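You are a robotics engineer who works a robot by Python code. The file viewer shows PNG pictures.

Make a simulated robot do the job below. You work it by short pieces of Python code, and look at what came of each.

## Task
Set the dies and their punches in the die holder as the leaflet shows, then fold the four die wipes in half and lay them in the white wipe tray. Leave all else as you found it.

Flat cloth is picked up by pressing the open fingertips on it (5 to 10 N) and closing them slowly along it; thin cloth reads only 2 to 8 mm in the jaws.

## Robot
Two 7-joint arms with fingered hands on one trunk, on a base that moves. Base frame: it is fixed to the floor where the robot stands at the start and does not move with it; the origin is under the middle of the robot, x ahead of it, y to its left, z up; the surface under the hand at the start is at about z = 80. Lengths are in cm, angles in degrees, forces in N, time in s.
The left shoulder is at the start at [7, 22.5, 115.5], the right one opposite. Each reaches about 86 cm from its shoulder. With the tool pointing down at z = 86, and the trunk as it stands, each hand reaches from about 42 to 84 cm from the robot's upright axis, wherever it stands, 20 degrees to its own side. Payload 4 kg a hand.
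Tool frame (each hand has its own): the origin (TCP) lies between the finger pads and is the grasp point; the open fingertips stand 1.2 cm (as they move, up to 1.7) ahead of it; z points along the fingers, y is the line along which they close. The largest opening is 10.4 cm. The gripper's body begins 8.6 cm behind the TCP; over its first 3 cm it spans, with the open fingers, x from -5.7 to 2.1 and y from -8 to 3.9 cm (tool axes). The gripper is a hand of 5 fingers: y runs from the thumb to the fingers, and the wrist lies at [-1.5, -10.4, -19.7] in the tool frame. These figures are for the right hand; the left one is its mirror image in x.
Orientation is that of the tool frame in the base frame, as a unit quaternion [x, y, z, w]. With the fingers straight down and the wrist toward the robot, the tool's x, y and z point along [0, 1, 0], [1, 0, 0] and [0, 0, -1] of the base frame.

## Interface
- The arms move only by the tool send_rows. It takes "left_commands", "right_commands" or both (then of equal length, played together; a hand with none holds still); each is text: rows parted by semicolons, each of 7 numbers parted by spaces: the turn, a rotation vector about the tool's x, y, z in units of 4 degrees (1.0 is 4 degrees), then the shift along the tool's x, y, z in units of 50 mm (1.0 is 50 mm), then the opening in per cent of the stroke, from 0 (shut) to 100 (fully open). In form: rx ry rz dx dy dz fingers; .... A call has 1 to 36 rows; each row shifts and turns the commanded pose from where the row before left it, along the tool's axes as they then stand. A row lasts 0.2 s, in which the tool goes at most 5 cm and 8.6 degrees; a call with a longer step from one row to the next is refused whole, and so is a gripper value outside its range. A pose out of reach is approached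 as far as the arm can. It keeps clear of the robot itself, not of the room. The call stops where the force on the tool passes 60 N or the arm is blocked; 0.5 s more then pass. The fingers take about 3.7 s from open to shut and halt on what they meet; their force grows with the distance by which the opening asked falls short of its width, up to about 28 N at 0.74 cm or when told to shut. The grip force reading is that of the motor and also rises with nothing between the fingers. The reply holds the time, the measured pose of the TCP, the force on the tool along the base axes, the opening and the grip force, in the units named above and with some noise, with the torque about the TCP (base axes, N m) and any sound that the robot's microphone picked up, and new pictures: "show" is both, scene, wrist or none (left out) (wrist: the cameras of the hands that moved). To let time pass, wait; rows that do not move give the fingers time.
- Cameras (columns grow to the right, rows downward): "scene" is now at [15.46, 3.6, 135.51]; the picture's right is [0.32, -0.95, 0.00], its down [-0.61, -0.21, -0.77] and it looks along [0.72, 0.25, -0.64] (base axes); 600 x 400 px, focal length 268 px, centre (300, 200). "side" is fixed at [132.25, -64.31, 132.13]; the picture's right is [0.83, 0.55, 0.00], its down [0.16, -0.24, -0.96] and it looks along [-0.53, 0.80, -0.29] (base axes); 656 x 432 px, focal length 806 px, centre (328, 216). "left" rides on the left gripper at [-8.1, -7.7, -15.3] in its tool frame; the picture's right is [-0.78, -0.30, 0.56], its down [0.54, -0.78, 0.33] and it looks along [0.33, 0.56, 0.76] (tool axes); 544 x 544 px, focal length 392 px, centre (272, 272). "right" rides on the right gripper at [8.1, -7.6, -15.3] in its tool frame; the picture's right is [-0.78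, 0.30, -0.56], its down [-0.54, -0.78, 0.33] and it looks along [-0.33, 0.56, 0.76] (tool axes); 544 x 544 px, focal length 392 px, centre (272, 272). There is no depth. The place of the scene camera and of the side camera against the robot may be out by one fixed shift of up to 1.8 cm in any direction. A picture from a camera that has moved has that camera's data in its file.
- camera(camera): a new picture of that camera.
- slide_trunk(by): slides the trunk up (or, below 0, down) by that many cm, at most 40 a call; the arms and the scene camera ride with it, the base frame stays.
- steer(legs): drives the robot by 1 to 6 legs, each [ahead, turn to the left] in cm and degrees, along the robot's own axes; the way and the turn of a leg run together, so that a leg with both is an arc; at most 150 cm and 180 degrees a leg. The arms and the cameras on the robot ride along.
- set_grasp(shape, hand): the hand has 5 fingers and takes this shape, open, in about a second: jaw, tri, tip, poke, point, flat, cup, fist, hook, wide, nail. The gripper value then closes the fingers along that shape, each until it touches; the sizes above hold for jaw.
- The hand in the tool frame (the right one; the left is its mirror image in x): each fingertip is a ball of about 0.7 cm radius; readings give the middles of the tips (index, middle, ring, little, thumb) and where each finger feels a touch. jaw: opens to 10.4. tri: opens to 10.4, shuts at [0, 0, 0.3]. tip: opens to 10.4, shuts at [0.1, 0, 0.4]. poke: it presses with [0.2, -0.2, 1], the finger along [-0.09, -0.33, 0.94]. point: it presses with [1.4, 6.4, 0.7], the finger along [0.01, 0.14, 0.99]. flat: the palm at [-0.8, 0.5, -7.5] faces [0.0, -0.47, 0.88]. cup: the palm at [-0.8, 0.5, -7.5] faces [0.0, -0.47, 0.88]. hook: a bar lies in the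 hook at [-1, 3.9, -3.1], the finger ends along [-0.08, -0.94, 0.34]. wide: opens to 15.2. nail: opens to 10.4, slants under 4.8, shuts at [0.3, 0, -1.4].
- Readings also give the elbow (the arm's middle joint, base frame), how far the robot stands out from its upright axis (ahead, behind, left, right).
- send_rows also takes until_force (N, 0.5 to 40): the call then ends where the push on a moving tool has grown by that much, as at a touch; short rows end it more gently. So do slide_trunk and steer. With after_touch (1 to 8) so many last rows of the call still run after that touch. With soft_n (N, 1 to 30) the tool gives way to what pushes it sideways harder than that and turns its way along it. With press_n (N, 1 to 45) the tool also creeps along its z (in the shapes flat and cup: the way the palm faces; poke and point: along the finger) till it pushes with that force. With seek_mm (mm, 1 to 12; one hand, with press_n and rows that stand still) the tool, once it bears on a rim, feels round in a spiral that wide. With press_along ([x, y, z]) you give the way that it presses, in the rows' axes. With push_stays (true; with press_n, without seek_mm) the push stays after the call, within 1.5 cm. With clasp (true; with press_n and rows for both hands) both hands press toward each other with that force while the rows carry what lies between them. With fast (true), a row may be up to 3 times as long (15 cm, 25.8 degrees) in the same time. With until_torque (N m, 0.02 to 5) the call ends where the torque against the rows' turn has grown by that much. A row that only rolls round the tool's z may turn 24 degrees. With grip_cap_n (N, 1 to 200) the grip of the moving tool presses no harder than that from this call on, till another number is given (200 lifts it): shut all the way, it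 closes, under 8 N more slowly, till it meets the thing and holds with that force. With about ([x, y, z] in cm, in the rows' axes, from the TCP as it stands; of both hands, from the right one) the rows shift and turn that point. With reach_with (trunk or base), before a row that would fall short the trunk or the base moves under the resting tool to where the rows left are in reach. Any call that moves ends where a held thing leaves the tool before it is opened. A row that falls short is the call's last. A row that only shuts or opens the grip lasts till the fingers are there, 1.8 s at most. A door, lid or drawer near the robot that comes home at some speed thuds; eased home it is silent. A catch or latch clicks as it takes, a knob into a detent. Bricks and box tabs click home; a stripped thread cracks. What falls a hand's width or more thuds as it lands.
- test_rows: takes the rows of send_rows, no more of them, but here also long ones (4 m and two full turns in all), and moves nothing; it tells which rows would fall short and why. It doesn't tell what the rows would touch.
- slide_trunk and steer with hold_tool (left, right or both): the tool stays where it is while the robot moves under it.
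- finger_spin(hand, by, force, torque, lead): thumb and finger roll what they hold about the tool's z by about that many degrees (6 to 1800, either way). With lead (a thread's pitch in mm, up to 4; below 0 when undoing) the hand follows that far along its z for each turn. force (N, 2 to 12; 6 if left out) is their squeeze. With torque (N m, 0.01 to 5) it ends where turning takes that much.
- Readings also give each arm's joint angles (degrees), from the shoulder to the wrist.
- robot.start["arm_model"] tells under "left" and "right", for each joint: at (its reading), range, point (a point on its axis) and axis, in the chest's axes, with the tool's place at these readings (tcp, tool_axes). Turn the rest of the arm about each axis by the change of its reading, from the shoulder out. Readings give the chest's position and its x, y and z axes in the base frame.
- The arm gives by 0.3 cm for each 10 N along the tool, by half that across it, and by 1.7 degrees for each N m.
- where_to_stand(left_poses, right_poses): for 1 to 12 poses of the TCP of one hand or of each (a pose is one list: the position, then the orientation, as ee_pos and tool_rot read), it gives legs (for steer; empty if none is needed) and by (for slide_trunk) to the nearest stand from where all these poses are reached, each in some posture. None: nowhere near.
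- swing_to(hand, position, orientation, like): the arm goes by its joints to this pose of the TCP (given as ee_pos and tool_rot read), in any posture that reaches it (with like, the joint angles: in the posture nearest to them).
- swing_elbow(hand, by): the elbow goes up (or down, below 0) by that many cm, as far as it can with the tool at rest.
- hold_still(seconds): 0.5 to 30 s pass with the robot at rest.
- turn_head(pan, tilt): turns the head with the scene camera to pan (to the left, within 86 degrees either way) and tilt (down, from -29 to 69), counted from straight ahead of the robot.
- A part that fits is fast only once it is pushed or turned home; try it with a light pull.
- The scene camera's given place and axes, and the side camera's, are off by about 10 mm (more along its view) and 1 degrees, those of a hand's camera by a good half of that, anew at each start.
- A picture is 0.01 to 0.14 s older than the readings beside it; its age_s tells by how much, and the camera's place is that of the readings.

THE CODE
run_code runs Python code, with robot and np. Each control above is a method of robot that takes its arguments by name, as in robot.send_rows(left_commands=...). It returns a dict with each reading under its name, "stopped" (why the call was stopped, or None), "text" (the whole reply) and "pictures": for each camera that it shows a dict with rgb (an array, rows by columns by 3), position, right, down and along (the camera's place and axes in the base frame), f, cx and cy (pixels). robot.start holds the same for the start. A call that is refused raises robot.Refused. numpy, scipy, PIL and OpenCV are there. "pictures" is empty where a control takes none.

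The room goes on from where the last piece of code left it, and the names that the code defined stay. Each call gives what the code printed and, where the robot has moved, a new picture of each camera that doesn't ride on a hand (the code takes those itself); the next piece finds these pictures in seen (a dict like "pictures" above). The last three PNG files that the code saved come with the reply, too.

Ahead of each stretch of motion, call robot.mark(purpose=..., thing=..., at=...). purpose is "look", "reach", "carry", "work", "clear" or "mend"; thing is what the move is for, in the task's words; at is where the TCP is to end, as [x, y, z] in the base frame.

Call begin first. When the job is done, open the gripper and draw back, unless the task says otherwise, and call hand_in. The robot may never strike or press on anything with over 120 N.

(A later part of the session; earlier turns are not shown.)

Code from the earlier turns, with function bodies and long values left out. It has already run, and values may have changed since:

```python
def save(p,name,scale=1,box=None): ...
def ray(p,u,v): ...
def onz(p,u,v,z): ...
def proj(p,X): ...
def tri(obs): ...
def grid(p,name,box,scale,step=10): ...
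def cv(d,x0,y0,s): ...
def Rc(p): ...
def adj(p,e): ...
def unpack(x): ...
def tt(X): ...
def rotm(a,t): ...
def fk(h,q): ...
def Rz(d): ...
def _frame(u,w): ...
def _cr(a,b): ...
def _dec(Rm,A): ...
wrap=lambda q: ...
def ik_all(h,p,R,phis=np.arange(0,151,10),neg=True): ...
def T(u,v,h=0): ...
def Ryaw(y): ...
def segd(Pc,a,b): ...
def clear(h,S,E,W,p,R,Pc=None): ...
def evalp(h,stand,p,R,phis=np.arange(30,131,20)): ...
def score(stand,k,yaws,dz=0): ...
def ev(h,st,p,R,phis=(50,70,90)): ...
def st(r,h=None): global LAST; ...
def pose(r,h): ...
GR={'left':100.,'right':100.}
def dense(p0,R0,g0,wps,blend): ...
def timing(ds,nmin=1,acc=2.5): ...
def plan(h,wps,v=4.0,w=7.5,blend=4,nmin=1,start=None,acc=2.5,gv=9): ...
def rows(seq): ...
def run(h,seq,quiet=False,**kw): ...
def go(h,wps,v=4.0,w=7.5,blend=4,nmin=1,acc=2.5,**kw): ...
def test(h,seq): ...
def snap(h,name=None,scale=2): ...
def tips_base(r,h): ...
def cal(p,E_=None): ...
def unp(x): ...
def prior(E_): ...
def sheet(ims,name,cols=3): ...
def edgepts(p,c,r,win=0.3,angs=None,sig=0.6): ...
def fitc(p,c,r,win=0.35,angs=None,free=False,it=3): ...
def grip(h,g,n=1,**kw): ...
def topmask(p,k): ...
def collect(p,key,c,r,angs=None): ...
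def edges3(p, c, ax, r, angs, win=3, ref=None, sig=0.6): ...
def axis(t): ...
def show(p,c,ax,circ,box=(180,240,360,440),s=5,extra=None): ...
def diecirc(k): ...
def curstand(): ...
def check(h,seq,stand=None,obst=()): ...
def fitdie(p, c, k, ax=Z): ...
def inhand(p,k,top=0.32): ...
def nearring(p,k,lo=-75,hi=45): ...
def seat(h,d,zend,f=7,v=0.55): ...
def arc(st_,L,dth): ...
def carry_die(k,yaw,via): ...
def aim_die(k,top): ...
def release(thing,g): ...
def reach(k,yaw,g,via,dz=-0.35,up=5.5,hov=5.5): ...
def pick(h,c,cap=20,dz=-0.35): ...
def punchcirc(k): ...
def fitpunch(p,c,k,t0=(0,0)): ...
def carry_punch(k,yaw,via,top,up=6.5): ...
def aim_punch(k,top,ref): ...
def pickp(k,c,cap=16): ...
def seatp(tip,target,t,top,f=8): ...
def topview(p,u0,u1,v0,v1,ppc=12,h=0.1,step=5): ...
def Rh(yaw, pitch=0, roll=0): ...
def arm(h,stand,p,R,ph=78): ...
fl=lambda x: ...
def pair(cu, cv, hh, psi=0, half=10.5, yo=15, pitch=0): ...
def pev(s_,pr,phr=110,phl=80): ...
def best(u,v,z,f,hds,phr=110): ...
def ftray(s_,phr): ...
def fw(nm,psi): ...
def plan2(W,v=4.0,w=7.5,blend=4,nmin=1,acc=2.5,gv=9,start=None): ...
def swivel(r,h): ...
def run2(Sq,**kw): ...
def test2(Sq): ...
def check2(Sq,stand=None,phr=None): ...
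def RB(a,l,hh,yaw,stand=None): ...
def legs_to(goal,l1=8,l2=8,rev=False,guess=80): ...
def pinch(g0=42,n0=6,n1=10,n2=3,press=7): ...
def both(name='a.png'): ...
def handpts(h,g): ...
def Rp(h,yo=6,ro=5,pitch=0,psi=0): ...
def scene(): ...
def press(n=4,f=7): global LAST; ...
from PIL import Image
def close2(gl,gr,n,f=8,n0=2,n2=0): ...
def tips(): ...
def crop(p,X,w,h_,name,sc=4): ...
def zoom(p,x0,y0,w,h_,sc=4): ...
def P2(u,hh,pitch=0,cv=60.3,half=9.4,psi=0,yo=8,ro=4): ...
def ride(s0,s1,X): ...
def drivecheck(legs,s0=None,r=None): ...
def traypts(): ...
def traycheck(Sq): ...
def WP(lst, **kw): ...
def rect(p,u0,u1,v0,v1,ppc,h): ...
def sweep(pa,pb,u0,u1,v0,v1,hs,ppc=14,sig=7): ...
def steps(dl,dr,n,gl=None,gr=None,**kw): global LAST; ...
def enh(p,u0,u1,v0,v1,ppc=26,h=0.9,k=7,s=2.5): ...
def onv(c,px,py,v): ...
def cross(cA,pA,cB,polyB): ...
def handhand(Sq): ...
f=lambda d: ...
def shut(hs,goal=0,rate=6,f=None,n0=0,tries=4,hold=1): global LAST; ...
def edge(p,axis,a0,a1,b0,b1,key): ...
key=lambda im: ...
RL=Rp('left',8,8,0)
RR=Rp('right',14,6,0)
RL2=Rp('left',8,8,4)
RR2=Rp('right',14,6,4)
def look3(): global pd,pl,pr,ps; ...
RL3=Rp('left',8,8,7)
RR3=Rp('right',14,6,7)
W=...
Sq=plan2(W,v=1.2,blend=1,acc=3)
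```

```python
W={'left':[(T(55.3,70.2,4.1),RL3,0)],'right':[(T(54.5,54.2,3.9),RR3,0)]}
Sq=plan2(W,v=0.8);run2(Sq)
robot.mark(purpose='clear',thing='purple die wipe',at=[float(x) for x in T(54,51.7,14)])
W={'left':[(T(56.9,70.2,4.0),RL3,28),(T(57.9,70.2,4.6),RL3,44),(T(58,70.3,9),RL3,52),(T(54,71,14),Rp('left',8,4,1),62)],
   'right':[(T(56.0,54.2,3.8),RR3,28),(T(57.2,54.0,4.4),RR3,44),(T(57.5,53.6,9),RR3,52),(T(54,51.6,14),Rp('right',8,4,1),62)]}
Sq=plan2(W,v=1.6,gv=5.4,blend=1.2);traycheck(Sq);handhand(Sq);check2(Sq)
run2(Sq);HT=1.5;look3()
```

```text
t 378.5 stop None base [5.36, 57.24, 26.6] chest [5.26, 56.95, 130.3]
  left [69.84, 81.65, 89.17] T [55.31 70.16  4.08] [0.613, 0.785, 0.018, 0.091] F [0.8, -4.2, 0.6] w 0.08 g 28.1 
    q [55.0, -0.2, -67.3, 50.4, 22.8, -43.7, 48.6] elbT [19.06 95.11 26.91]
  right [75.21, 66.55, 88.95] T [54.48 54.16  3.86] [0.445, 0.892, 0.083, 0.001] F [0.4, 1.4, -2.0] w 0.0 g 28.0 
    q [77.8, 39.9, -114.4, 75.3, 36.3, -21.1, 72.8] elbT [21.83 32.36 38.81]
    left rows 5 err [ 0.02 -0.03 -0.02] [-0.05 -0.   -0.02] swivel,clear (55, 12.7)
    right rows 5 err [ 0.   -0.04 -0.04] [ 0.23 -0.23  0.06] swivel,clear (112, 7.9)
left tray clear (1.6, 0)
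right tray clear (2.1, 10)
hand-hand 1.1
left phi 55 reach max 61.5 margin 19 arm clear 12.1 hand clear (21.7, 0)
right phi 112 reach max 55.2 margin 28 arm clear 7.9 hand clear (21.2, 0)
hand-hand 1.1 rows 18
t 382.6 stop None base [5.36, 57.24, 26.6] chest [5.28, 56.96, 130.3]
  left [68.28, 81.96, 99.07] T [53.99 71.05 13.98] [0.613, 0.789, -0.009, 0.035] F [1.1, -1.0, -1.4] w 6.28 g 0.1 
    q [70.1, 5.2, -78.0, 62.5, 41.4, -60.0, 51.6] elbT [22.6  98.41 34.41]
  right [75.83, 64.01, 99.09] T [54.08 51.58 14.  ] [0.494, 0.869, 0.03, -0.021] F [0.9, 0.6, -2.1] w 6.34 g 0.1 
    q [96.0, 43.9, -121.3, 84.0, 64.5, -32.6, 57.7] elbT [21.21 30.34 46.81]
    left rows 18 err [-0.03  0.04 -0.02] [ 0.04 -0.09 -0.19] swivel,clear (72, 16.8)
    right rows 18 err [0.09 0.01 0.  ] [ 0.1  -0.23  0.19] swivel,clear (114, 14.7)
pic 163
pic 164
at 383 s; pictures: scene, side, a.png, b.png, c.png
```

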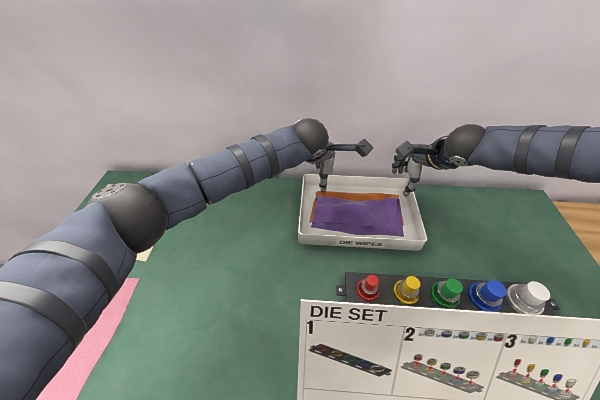

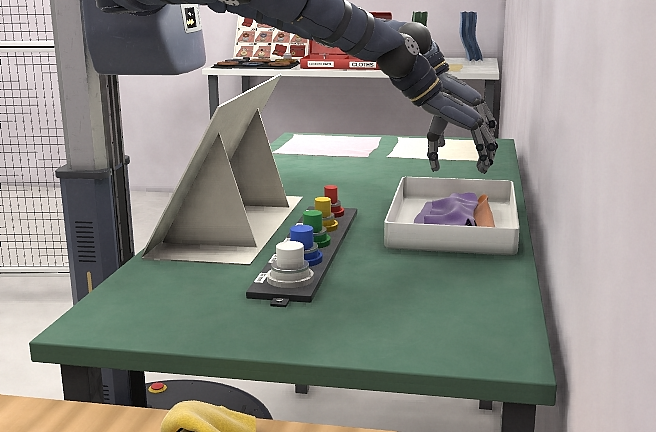

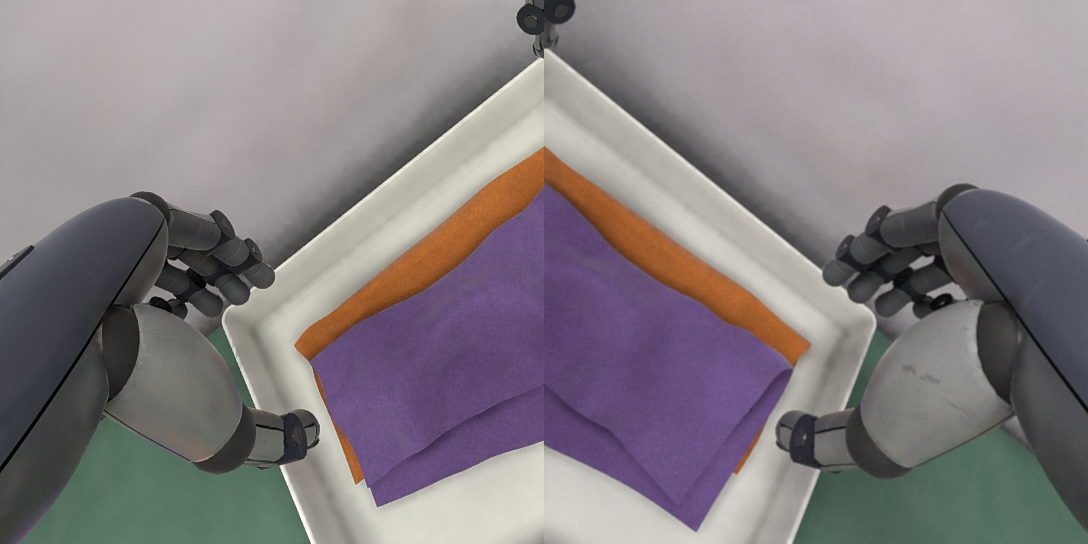

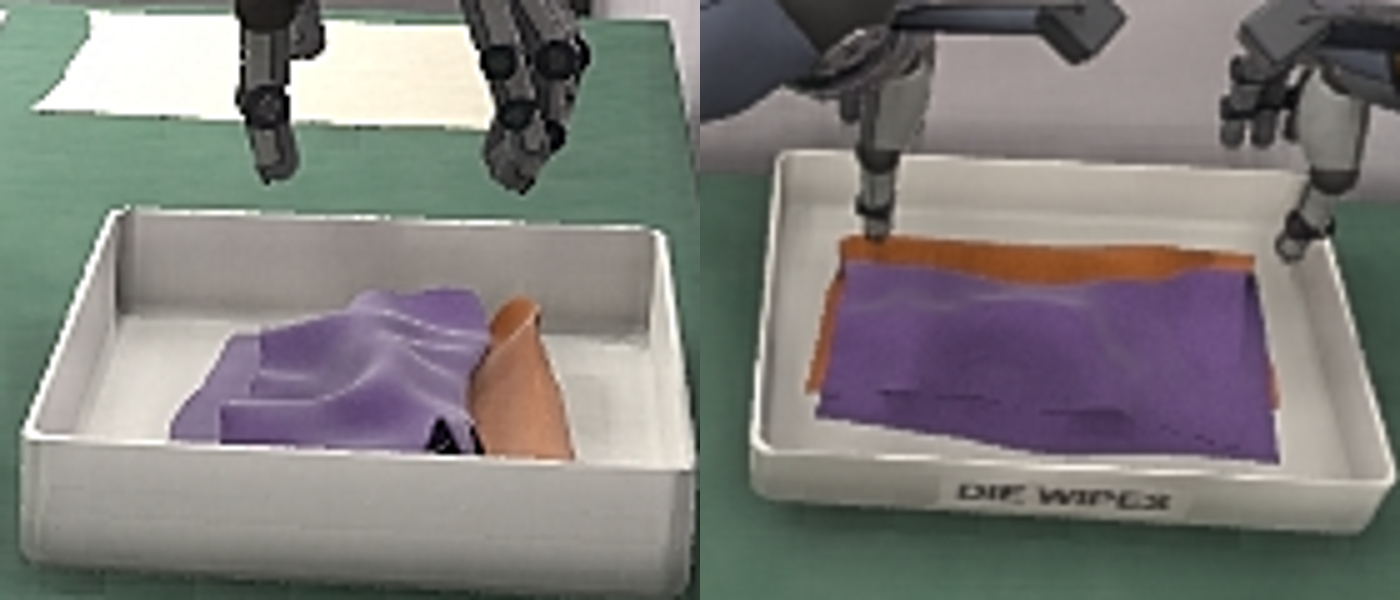

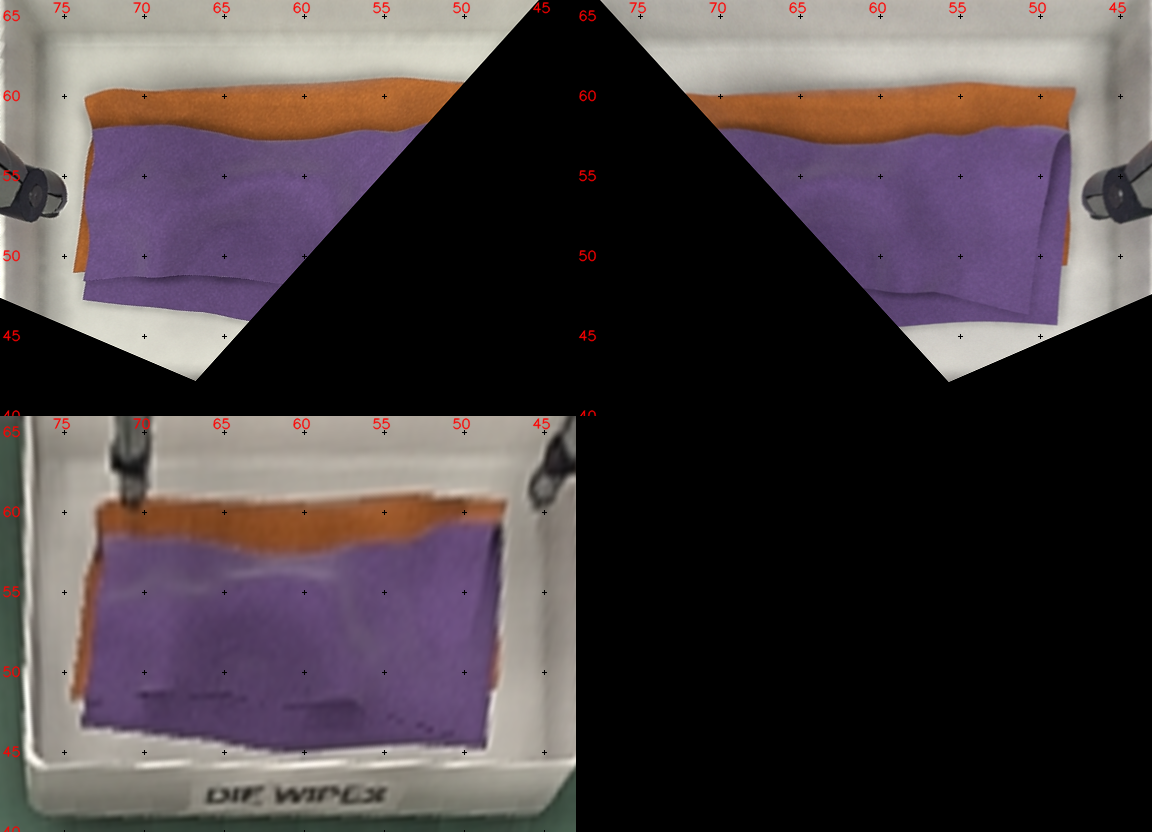

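```python
s0=curstand();print(s0)
for hd in(55,60,65,70,75,80):
    s_=(s0[0],s0[1],hd,130)
    print(hd,[pev(s_,P2(16.5,hh,1,cv=129,half=9.7,psi=90),ph,60)[1] for hh,ph in((1.3,80),(1.3,110),(22,100))])
drivecheck([[0,62]])
# torso and column against table and leaflet are known from before; cream stands
for s_ in[(-14,100,15,130),(-14,105,10,130),(-14,105,20,130),(-12,100,20,130),(-12,96,20,130),(-12,96,28,130),(-10,92,28,130),(-10,92,35,130)]:
    print(s_,pev(s_,P2(47.5,1.3,1,cv=129,half=9.7),90,60)[1])
```

```text
(np.float64(-13.782722229022252), np.float64(72.10189438863203), np.float64(4.1071295346935806), 130.3)
55 [[(63, 26, 6.4), (48, 36, 40.2)], [(63, 25, 8.2), (48, 36, 40.2)], [(58, 38, 13.3), (42, 12, 43.7)]]
60 [[(61, 37, 6.7), (50, 38, 40.2)], [(61, 34, 9.3), (50, 38, 40.2)], [(56, 46, 13.3), (44, 14, 43.7)]]
65 [[(59, 46, 7.2), (52, 40, 40.2)], [(59, 34, 10.1), (52, 40, 40.2)], [(54, 45, 13.4), (46, 16, 43.7)]]
70 [[(57, 55, 7.7), (53, 33, 40.2)], [(57, 35, 10.8), (53, 33, 40.2)], [(52, 44, 13.4), (48, 19, 43.7)]]
75 [[(56, 63, 8.2), (55, 27, 40.2)], [(56, 37, 11.3), (55, 27, 40.2)], [(50, 43, 13.5), (50, 22, 43.7)]]
80 [[(54, 70, 8.7), (57, 20, 40.2)], [(54, 38, 11.9), (57, 20, 40.2)], [(48, 41, 13.7), (52, 22, 43.7)]]
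end stand [-13.8  72.1  66.1 130.3]
left arm 16.9 hand 22.5 max u 58.6 end [ 18.96 131.45  13.98]
right arm 13.8 hand 22.7 max u 61.9 end [ 36.2  122.39  14.  ]
(-14, 100, 15, 130) [(57, 27, 9.2), (59, 50, 54.8)]
(-14, 105, 10, 130) [(56, 29, 10.2), (56, 55, 57.9)]
(-14, 105, 20, 130) [(53, 44, 10.8), (59, 41, 59.8)]
(-12, 100, 20, 130) [(54, 36, 9.7), (59, 46, 54.8)]
(-12, 96, 20, 130) [(57, 28, 8.6), (60, 44, 51.6)]
(-12, 96, 28, 130) [(54, 40, 9.6), (63, 23, 51.9)]
(-10, 92, 28, 130) [(55, 33, 8.9), (63, 23, 48.2)]
(-10, 92, 35, 130) [(53, 44, 9.9), (66, -1, -9.0)]
at 383 s; pictures: none, as the robot has not moved
```

```python
robot.mark(purpose='reach',thing='pink die wipe',at=[float(x) for x in T(26,129,1.2)])
r=robot.steer(legs=[[0,66]]);st(r);print(r['text'].split('time_s')[0]);print(curstand())
ps=scene();Image.fromarray(topview(ps,-3,65,110,148,14,h=0.2)).save('a.png')
```

```text
t 386.3 stop None base [4.63, 56.77, 92.8] chest [5.22, 56.99, 130.3]
  left [7.65, 124.8, 99.1] T [ 14.41 133.85  14.01] [0.081, 0.996, 0.011, 0.034] F [1.6, 0.0, 0.8] w 6.28 g 0.1 
    q [70.1, 5.1, -77.9, 62.2, 41.4, -60.0, 51.5] elbT [-23.16 115.99  34.41]
  right [27.08, 124.37, 99.08] T [ 32.19 126.01  13.99] [-0.059, 0.998, 0.013, -0.033] F [-0.2, 1.3, -1.5] w 6.34 g 0.1 
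    q [96.0, 43.9, -121.2, 84.2, 64.1, -33.1, 58.3] elbT [38.48 87.38 46.81]

(np.float64(-13.826643714792098), np.float64(72.15259846231226), np.float64(70.41716457922577), 130.3)
at 386 s; pictures: scene, side, a.png
```

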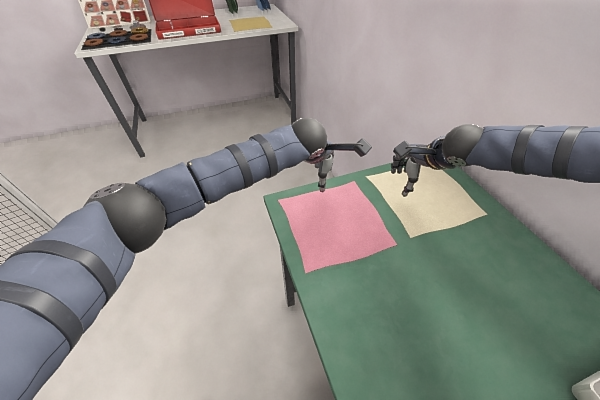

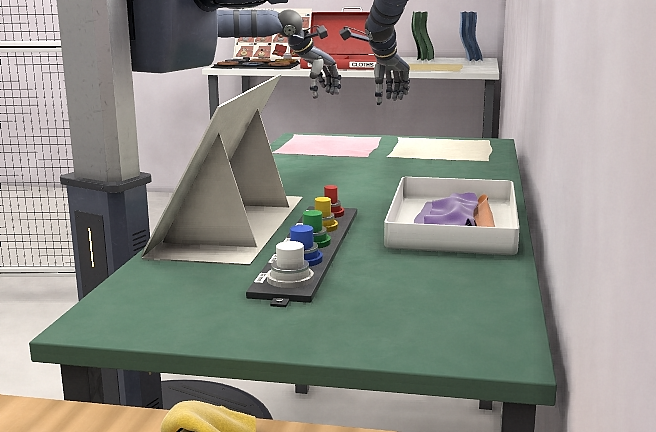

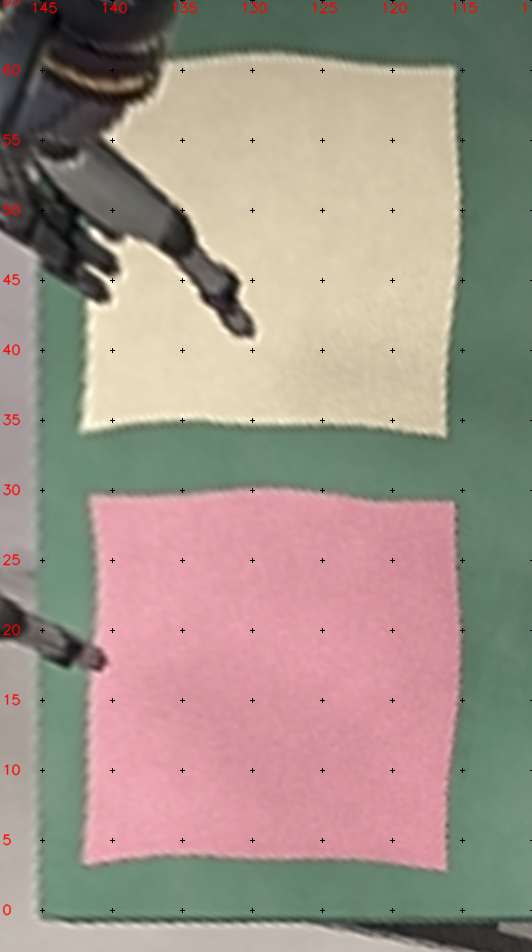

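```python
Sq=plan2(WP([(16.8,12,2.5,38,126.0,88)],half=9.7),v=2.6,w=5,gv=5.4,blend=4);handhand(Sq);check2(Sq);test2(Sq)
run2(Sq);pl,pr=both()
sheet([topview(pl,0,33,112,145,18,h=0.2),topview(pr,0,33,112,145,18,h=0.2)],'b.png',2)
```

```text
hand-hand 1.1
left phi 71 reach max 56.9 margin 28 arm clear 38.7 hand clear (37.5, 7)
right phi 114 reach max 50.2 margin 26 arm clear 13.5 hand clear (36.5, 5)
hand-hand 1.1 rows 7
every row is in reach
t 388.2 stop None base [4.63, 56.77, 92.7] chest [5.27, 56.99, 130.37]
  left [3.81, 115.02, 97.11] T [  7.11 126.29  12.02] [-0.108, 0.993, 0.031, 0.027] F [1.1, 0.2, 0.7] w 3.82 g 0.0 
    q [62.5, 14.0, -80.5, 90.8, 23.7, -85.0, 85.6] elbT [-28.64 115.56  30.61]
  right [22.01, 121.87, 97.14] T [ 26.55 125.64  12.05] [-0.248, 0.968, 0.018, -0.036] F [2.3, 1.4, -2.1] w 3.99 g 0.0 
    q [94.0, 42.0, -122.4, 84.5, 79.4, -22.0, 29.0] elbT [37.92 88.37 46.01]
    left rows 7 err [ 0.02 -0.04  0.02] [ 0.13  0.18 -0.02] swivel,clear (69, 39.0)
    right rows 7 err [0.05 0.   0.05] [ 0.05 -0.12  0.11] swivel,clear (115, 13.6)
pic 165
pic 166
at 388 s; pictures: scene, side, a.png, b.png
```

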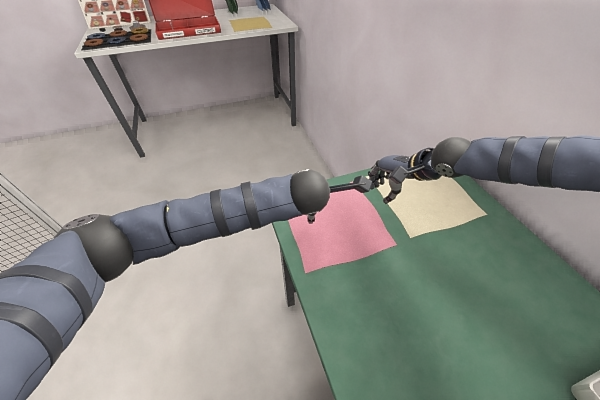

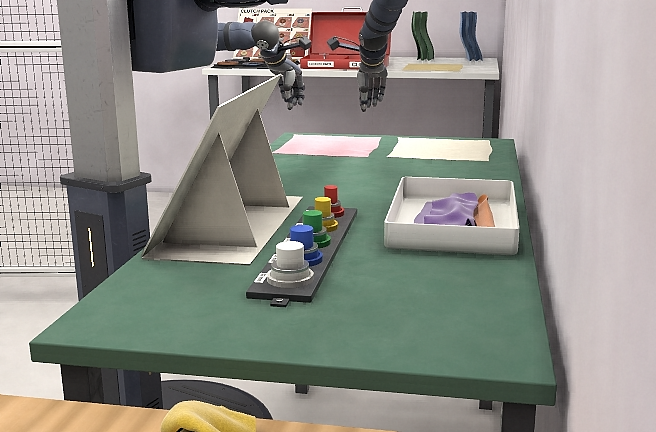

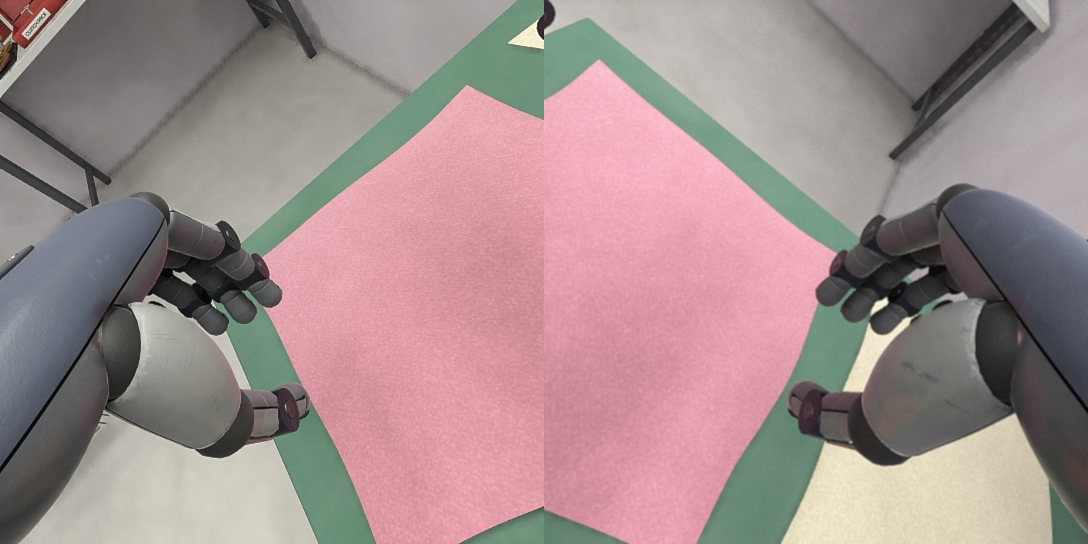

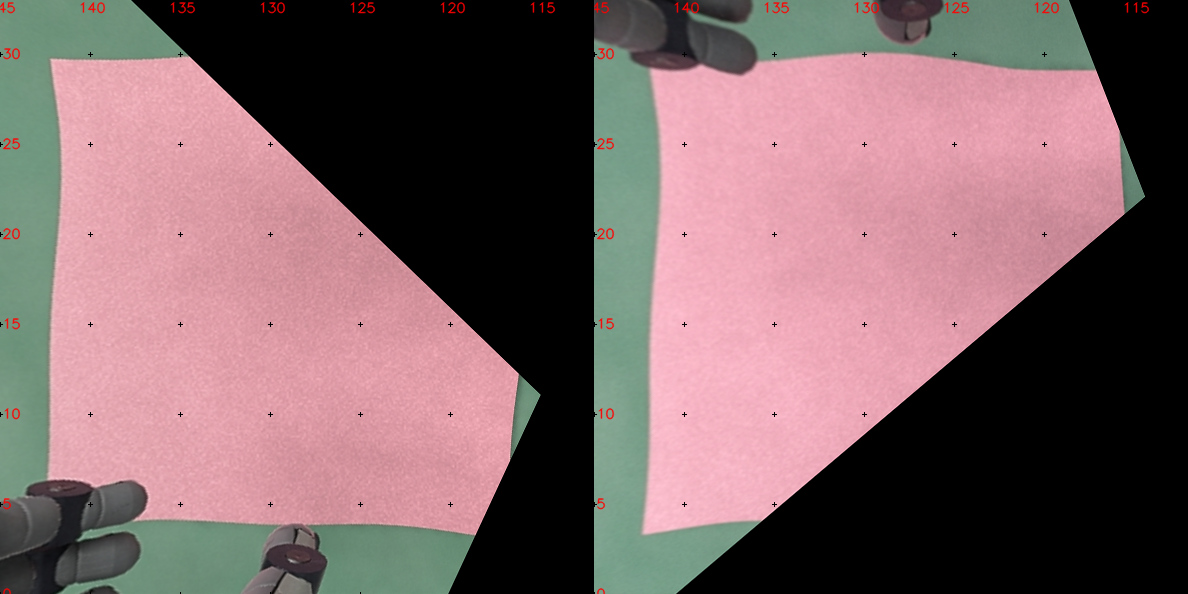

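```python
RLp=Rp('left',8,4,2.8,87.5);RRp=Rp('right',8,4,2.8,87.5)
W={'left':[(T(7.3,129.3,4.5),RLp,36),(T(7.3,129.55,1.25),RLp,36)],'right':[(T(26.7,128.45,4.5),RRp,36),(T(26.7,128.7,1.25),RRp,36)]}
Sq=plan2(W,v=1.8,gv=5.4,blend=2);handhand(Sq);check2(Sq)
run2(Sq);tips()
r=shut(['left','right'],goal=14,rate=5.5,f=9,n0=4,hold=0);tips();pl,pr=both()
sheet([topview(pl,0,33,112,145,18,h=0.2),topview(pr,0,33,112,145,18,h=0.2)],'b.png',2)
```

```text
hand-hand 1.4
left phi 69 reach max 54.0 margin 30 arm clear 38.6 hand clear (37.3, 0)
right phi 115 reach max 56.6 margin 25 arm clear 11.5 hand clear (36.5, 0)
hand-hand 1.4 rows 9
t 390.5 stop None base [4.63, 56.77, 92.7] chest [5.24, 56.92, 130.18]
  left [2.88, 118.08, 86.39] T [  7.42 129.47   1.3 ] [-0.104, 0.994, 0.029, 0.032] F [1.0, -0.9, 3.2] w 3.91 g 0.1 
    q [55.8, 10.5, -83.7, 72.6, 17.9, -67.7, 85.1] elbT [-27.32 113.27  26.81]
  right [20.9, 124.69, 86.4] T [ 26.6  128.67   1.31] [-0.244, 0.969, 0.021, -0.039] F [0.2, -0.1, 0.9] w 3.91 g 0.1 
    q [77.9, 31.9, -118.3, 63.6, 89.8, -13.9, 14.1] elbT [34.14 92.32 38.11]
    left rows 9 err [ 0.14 -0.02  0.05] [-0.31 -0.5  -0.02] swivel,clear (70, 40.8)
    right rows 9 err [-0.08 -0.06  0.06] [-0.    0.2   0.14] swivel,clear (116, 11.4)
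left [array([  8.51, 132.02,   1.06]), array([  6.85, 132.29,   0.96]), array([  5.18, 132.62,   1.25]), array([  3.65, 132.96,   2.43]), array([  6.99, 126.82,   0.79])]
right [array([ 25.73, 131.27,   1.14]), array([ 27.46, 131.35,   1.02]), array([ 29.12, 131.64,   1.15]), array([ 30.66, 131.89,   2.41]), array([ 26.83, 126.03,   0.85])]
t 393.6 stopped in row 8 (left hand): the held thing left the tool; the commanded pose is now the measured one [(array([  7.5 , 129.67,   1.05]), [1.9, 0.3, 1.1], 1.26, 17.1), (array([ 26.48, 128.94,   0.93]), [-0.3, 1.1, 0.1], 1.39, 22.7)]
t 395.1 None [(array([  7.55, 129.93,   1.17]), [-0.1, 3.5, 10.1], 1.47, 0.1), (array([ 26.42, 129.37,   1.16]), [-1.4, 4.5, 10.8], 1.57, 0.1)]
left [array([  8.42, 131.21,   0.88]), array([  6.78, 131.66,   0.78]), array([  5.12, 131.89,   1.09]), array([  3.54, 132.37,   2.11]), array([  7.37, 128.79,   0.91])]
right [array([ 25.63, 130.8 ,   0.87]), array([ 27.41, 130.87,   0.69]), array([ 28.96, 131.14,   1.09]), array([ 30.49, 131.25,   2.24]), array([ 26.53, 128.14,   0.81])]
pic 167
pic 168
at 395 s; pictures: scene, side, a.png, b.png
```

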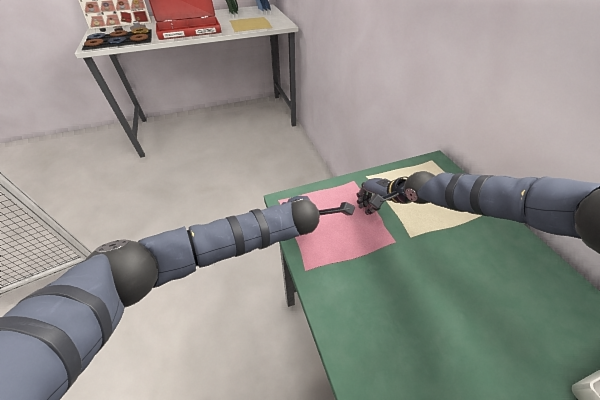

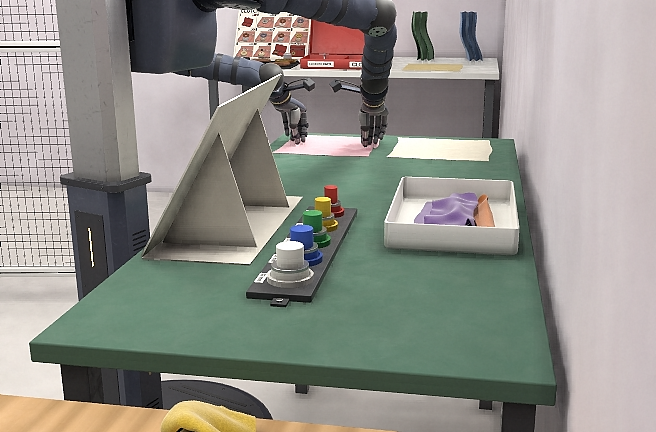

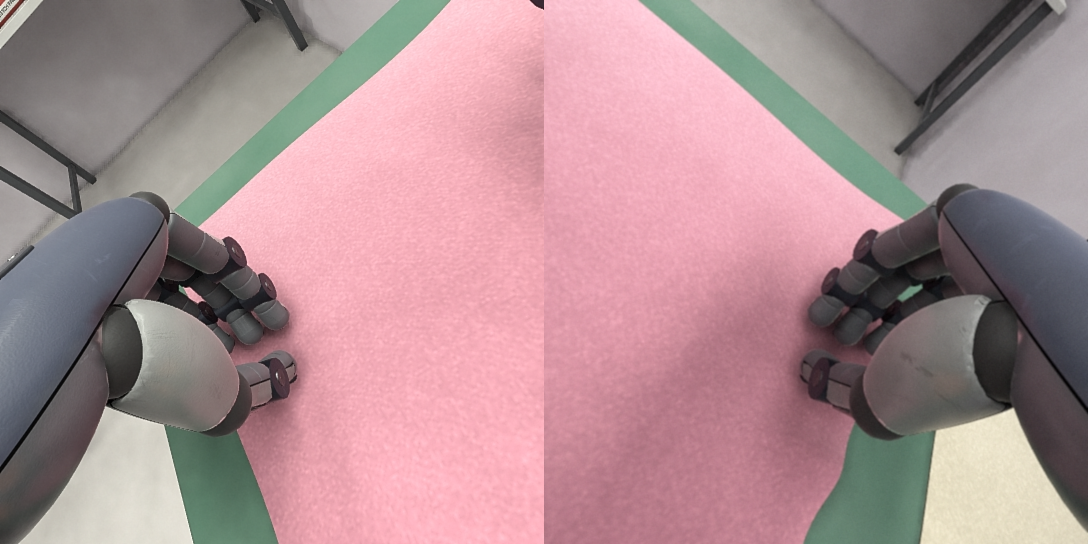

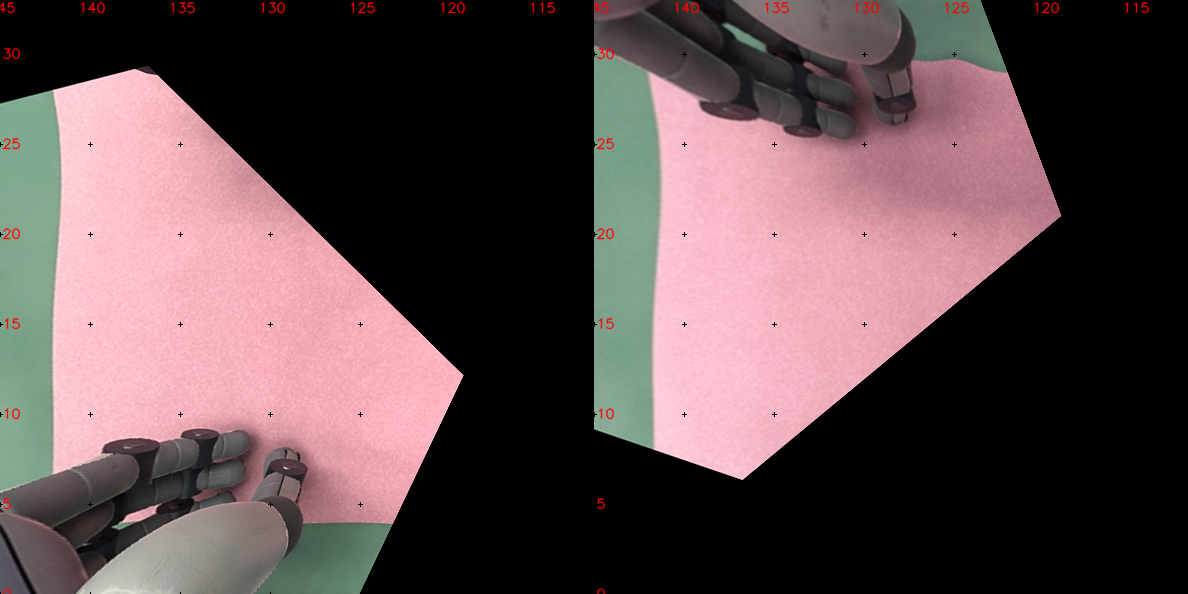

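```python
robot.mark(purpose='mend',thing='pink die wipe',at=[float(x) for x in T(26.7,126.7,1.2)])
RLp=Rp('left',8,4,1.3,87.5);RRp=Rp('right',8,4,1.3,87.5)
W={'left':[(T(7.5,129.7,2.8),RLp,18),(T(7.3,127.45,2.9),RLp,86),(T(7.3,127.45,1.75),RLp,90)],'right':[(T(26.5,129.1,2.8),RRp,18),(T(26.7,126.7,2.9),RRp,86),(T(26.7,126.7,1.75),RRp,90)]}
Sq=plan2(W,v=1.2,gv=5.6,blend=0.8);handhand(Sq)
run2(Sq);tips()
r=shut(['left','right'],goal=62,rate=5.5,f=8,n0=4,hold=0);tips();pl,pr=both()
sheet([topview(pl,0,33,112,145,18,h=0.2),topview(pr,0,33,112,145,18,h=0.2)],'b.png',2)
```

```text
hand-hand 1.1
t 399.0 stop None base [4.63, 56.77, 92.7] chest [5.2, 56.89, 130.19]
  left [3.66, 116.01, 86.28] T [  7.35 127.26   1.19] [-0.104, 0.994, 0.015, 0.032] F [1.8, -0.1, 0.6] w 9.47 g 0.1 
    q [54.2, 10.6, -82.8, 75.8, 17.8, -70.9, 85.1] elbT [-27.6  112.85  26.11]
  right [21.89, 122.68, 86.38] T [ 26.75 126.44   1.29] [-0.24, 0.97, 0.002, -0.033] F [0.4, 2.6, 5.1] w 9.32 g 0.0 
    q [79.3, 34.6, -119.7, 68.7, 82.6, -15.8, 21.9] elbT [35.21 91.23 38.91]
    left rows 17 err [ 0.12 -0.15 -0.56] [-0.5  -0.15 -0.06] swivel,clear (68, 39.2)
    right rows 17 err [ 0.14 -0.22 -0.46] [-0.55 -0.48 -0.26] swivel,clear (116, 11.6)
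left [array([  8.86, 132.38,   0.92]), array([  7.29, 132.75,   0.78]), array([  5.61, 133.09,   0.96]), array([  3.98, 132.96,   2.62]), array([  6.4 , 121.98,   0.77])]
right [array([ 25.56, 131.63,   0.94]), array([ 27.27, 131.96,   0.97]), array([ 29.04, 132.07,   1.15]), array([ 30.58, 131.87,   2.84]), array([ 27.26, 120.96,   0.89])]
t 401.3 stopped in row 7 (left hand): the held thing left the tool; the commanded pose is now the measured one [(array([  7.44, 126.88,   1.25]), [0.5, -0.3, 1.8], 8.19, 0.0), (array([ 26.75, 126.19,   1.32]), [1.0, 0.8, 0.3], 4.43, 21.7)]
t 405.2 None [(array([  7.66, 126.73,   1.16]), [2.0, -0.3, 7.7], 6.59, 0.2), (array([ 26.69, 126.68,   1.15]), [-0.9, 2.9, 7.4], 3.46, 0.6)]
left [array([  9.09, 130.42,   0.85]), array([  7.37, 130.62,   0.82]), array([  5.64, 131.18,   0.94]), array([  4.12, 131.65,   2.1 ]), array([  6.9 , 122.37,   0.84])]
right [array([ 25.89, 128.81,   0.9 ]), array([ 27.59, 129.18,   0.72]), array([ 29.29, 128.5 ,   0.95]), array([ 30.92, 128.85,   2.08]), array([ 26.85, 124.18,   0.9 ])]
pic 169
pic 170
at 405 s; pictures: scene, side, a.png, b.png
```

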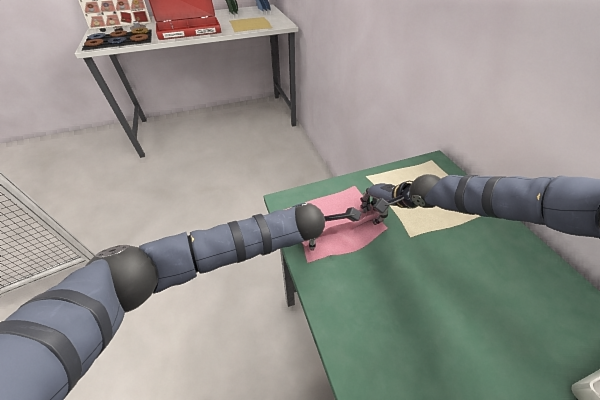

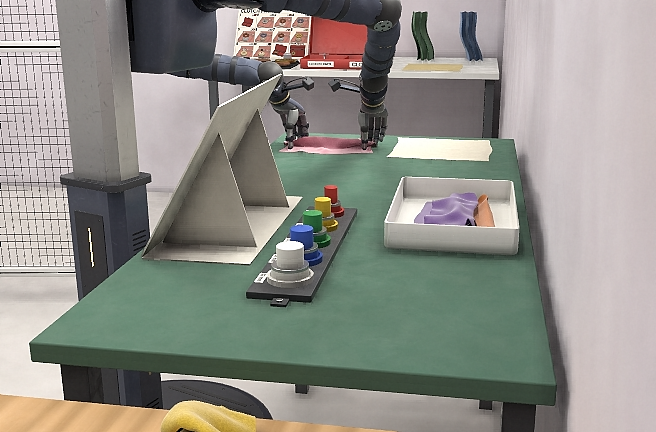

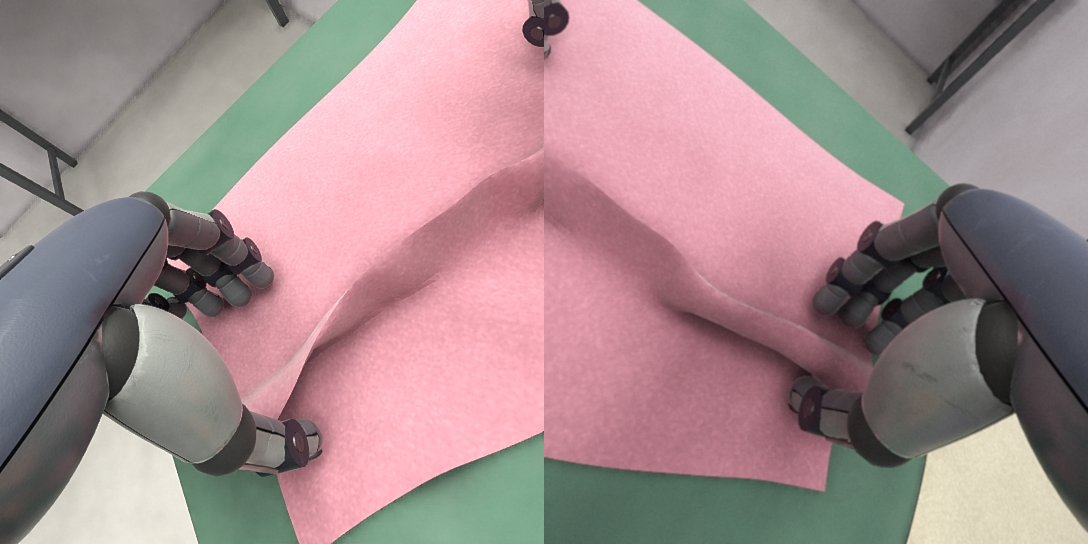

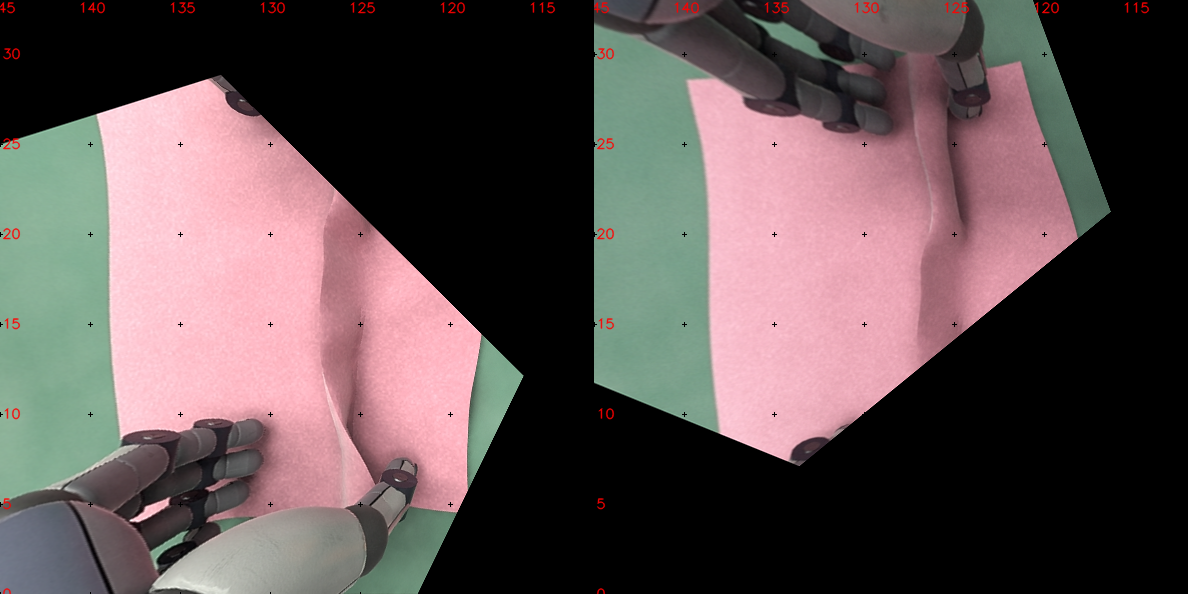

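```python
robot.mark(purpose='reach',thing='pink die wipe',at=[float(x) for x in T(26.7,126.3,2.5)])
GR['left']=63;GR['right']=34
RLp=Rp('left',8,4,0.5,87.5);RRp=Rp('right',8,4,0.5,87.5)
OFF=0.35
W={'left':[(T(7.6,126.6,1.6+OFF),RLp,58),(T(7.5,125.9,1.75+OFF),RLp,26),(T(7.5,125.7,2.5+OFF),RLp,10)],
   'right':[(T(26.7,126.6,1.6+OFF),RRp,33),(T(26.7,126.4,1.75+OFF),RRp,24),(T(26.7,126.3,2.5+OFF),RRp,10)]}
Sq=plan2(W,v=0.6,gv=5.4,blend=0.3);handhand(Sq)
r=run2(Sq);tips();pl,pr=both()
```

```text
hand-hand 1.0
t 406.5 stop stopped in row 3 (left hand): the held thing left the tool; the commanded pose is now the measured one base [4.63, 56.77, 92.7] chest [5.22, 56.96, 130.17]
  left [4.05, 115.52, 86.59] T [  7.52 126.66   1.5 ] [-0.105, 0.994, 0.011, 0.033] F [0.9, 0.2, -0.8] w 5.25 g 0.0 
    q [53.9, 10.6, -82.1, 77.1, 17.6, -72.2, 85.2] elbT [-27.64 112.76  25.91]
  right [21.93, 122.64, 86.31] T [ 26.77 126.39   1.22] [-0.243, 0.969, -0.003, -0.035] F [-0.5, 2.7, -0.2] w 3.11 g 2.5 
    q [78.9, 34.7, -118.7, 68.3, 85.8, -16.6, 18.1] elbT [35.21 91.23 38.71]
    left rows 13 err [-0.35  0.9  -1.35] [-0.19 -0.04  0.04] swivel,clear (66, 38.7)
    right rows 13 err [ 0.03  0.11 -1.63] [-0.4  -0.12  0.12] swivel,clear (116, 11.5)
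left [array([  8.78, 130.  ,   1.23]), array([  7.07, 130.31,   1.16]), array([  5.48, 130.69,   1.35]), array([  3.91, 131.19,   2.53]), array([  6.93, 123.25,   1.14])]
right [array([ 25.95, 128.27,   0.99]), array([ 27.64, 128.89,   0.75]), array([ 29.39, 128.53,   0.91]), array([ 30.89, 128.86,   2.14]), array([ 26.78, 124.78,   1.15])]
pic 171
pic 172
at 407 s; pictures: scene, side, a.png
```

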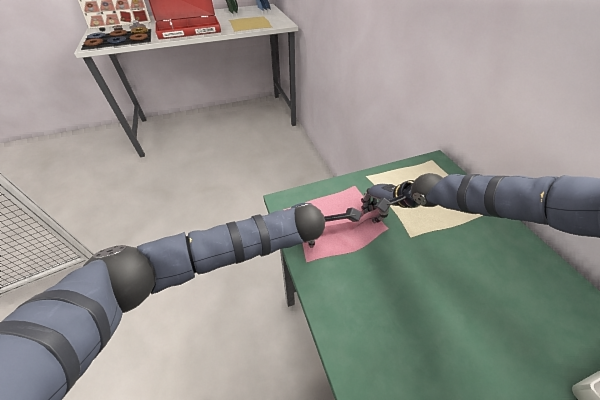

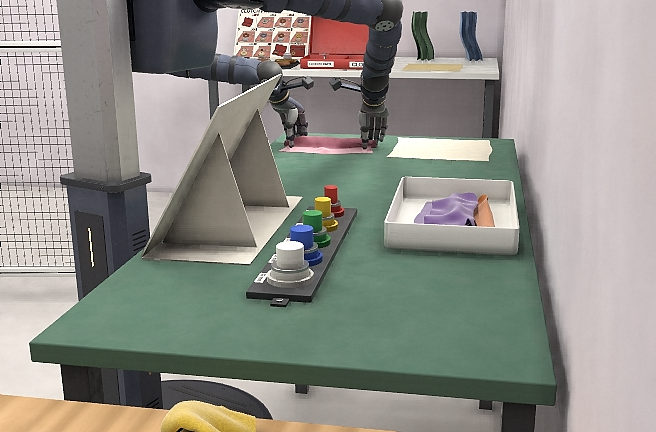

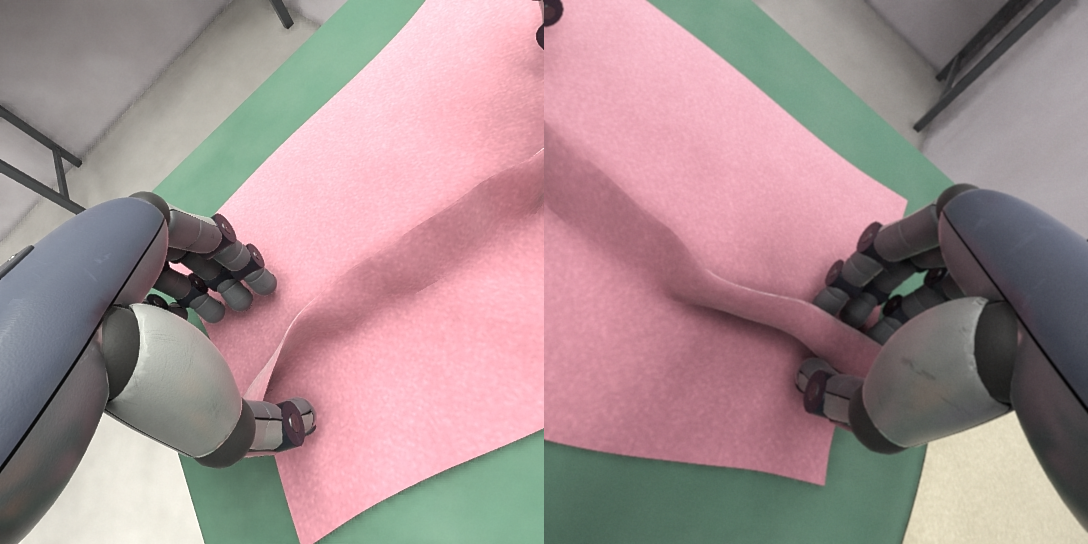

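```python
def drive2(W,tries=4,**kw):
    # runs the waypoints; after a 'held thing' stop it goes on with those still ahead
    for k in range(tries):
        Sq=plan2(W,**kw);r=run2(Sq)
        if not r['stopped'] or 'held thing' not in r['stopped']: return r
        for h in W: GR[h]=max(W[h][-1][2],r[h+'_gripper_width']/10.4*100)
        keep=[i for i in range(len(W['left'])) if i==len(W['left'])-1 or all(W[h][i][2]<GR[h]-2 for h in W)]
        W={h:[W[h][i] for i in keep] for h in W}
    return r
GR['left']=50;GR['right']=30
W={'left':[(T(7.5,126.3,2.0),RLp,24),(T(7.5,126.2,2.45),RLp,10),(T(7.5,126.2,2.45),RLp,0)],
   'right':[(T(26.7,126.4,1.9),RRp,23),(T(26.7,126.3,2.45),RRp,10),(T(26.7,126.3,2.45),RRp,0)]}
r=drive2(W,v=0.6,gv=5.4,blend=0.3);tips();pl,pr=both()
```

```text
t 410.9 stop None base [4.63, 56.77, 92.7] chest [5.24, 56.98, 130.17]
  left [4.25, 115.1, 87.57] T [  7.55 126.2    2.48] [-0.104, 0.994, 0.011, 0.033] F [0.8, -1.0, -1.0] w 0.19 g 27.6 
    q [54.1, 11.0, -81.7, 79.3, 17.8, -74.1, 85.2] elbT [-27.79 112.93  26.11]
  right [21.92, 122.6, 87.52] T [ 26.74 126.35   2.43] [-0.243, 0.969, 0.0, -0.034] F [-0.5, 1.8, -1.5] w 0.4 g 28.8 
    q [80.5, 35.7, -119.0, 70.6, 82.9, -17.3, 21.3] elbT [35.72 90.9  39.51]
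    left rows 12 err [0.05 0.02 0.03] [-0.19 -0.04 -0.08] swivel,clear (66, 38.4)
    right rows 12 err [ 0.02  0.07 -0.02] [-0.04 -0.15  0.11] swivel,clear (116, 11.8)
left [array([  8.12, 127.02,   2.11]), array([  6.62, 127.17,   2.1 ]), array([  4.87, 126.99,   2.18]), array([  3.33, 127.45,   3.33]), array([  7.3 , 125.92,   2.43])]
right [array([ 26.24, 127.38,   2.12]), array([ 27.77, 127.23,   2.11]), array([ 29.48, 127.06,   2.34]), array([ 31.14, 127.38,   3.42]), array([ 26.67, 126.25,   2.44])]
pic 173
pic 174
at 411 s; pictures: scene, side, a.png
```

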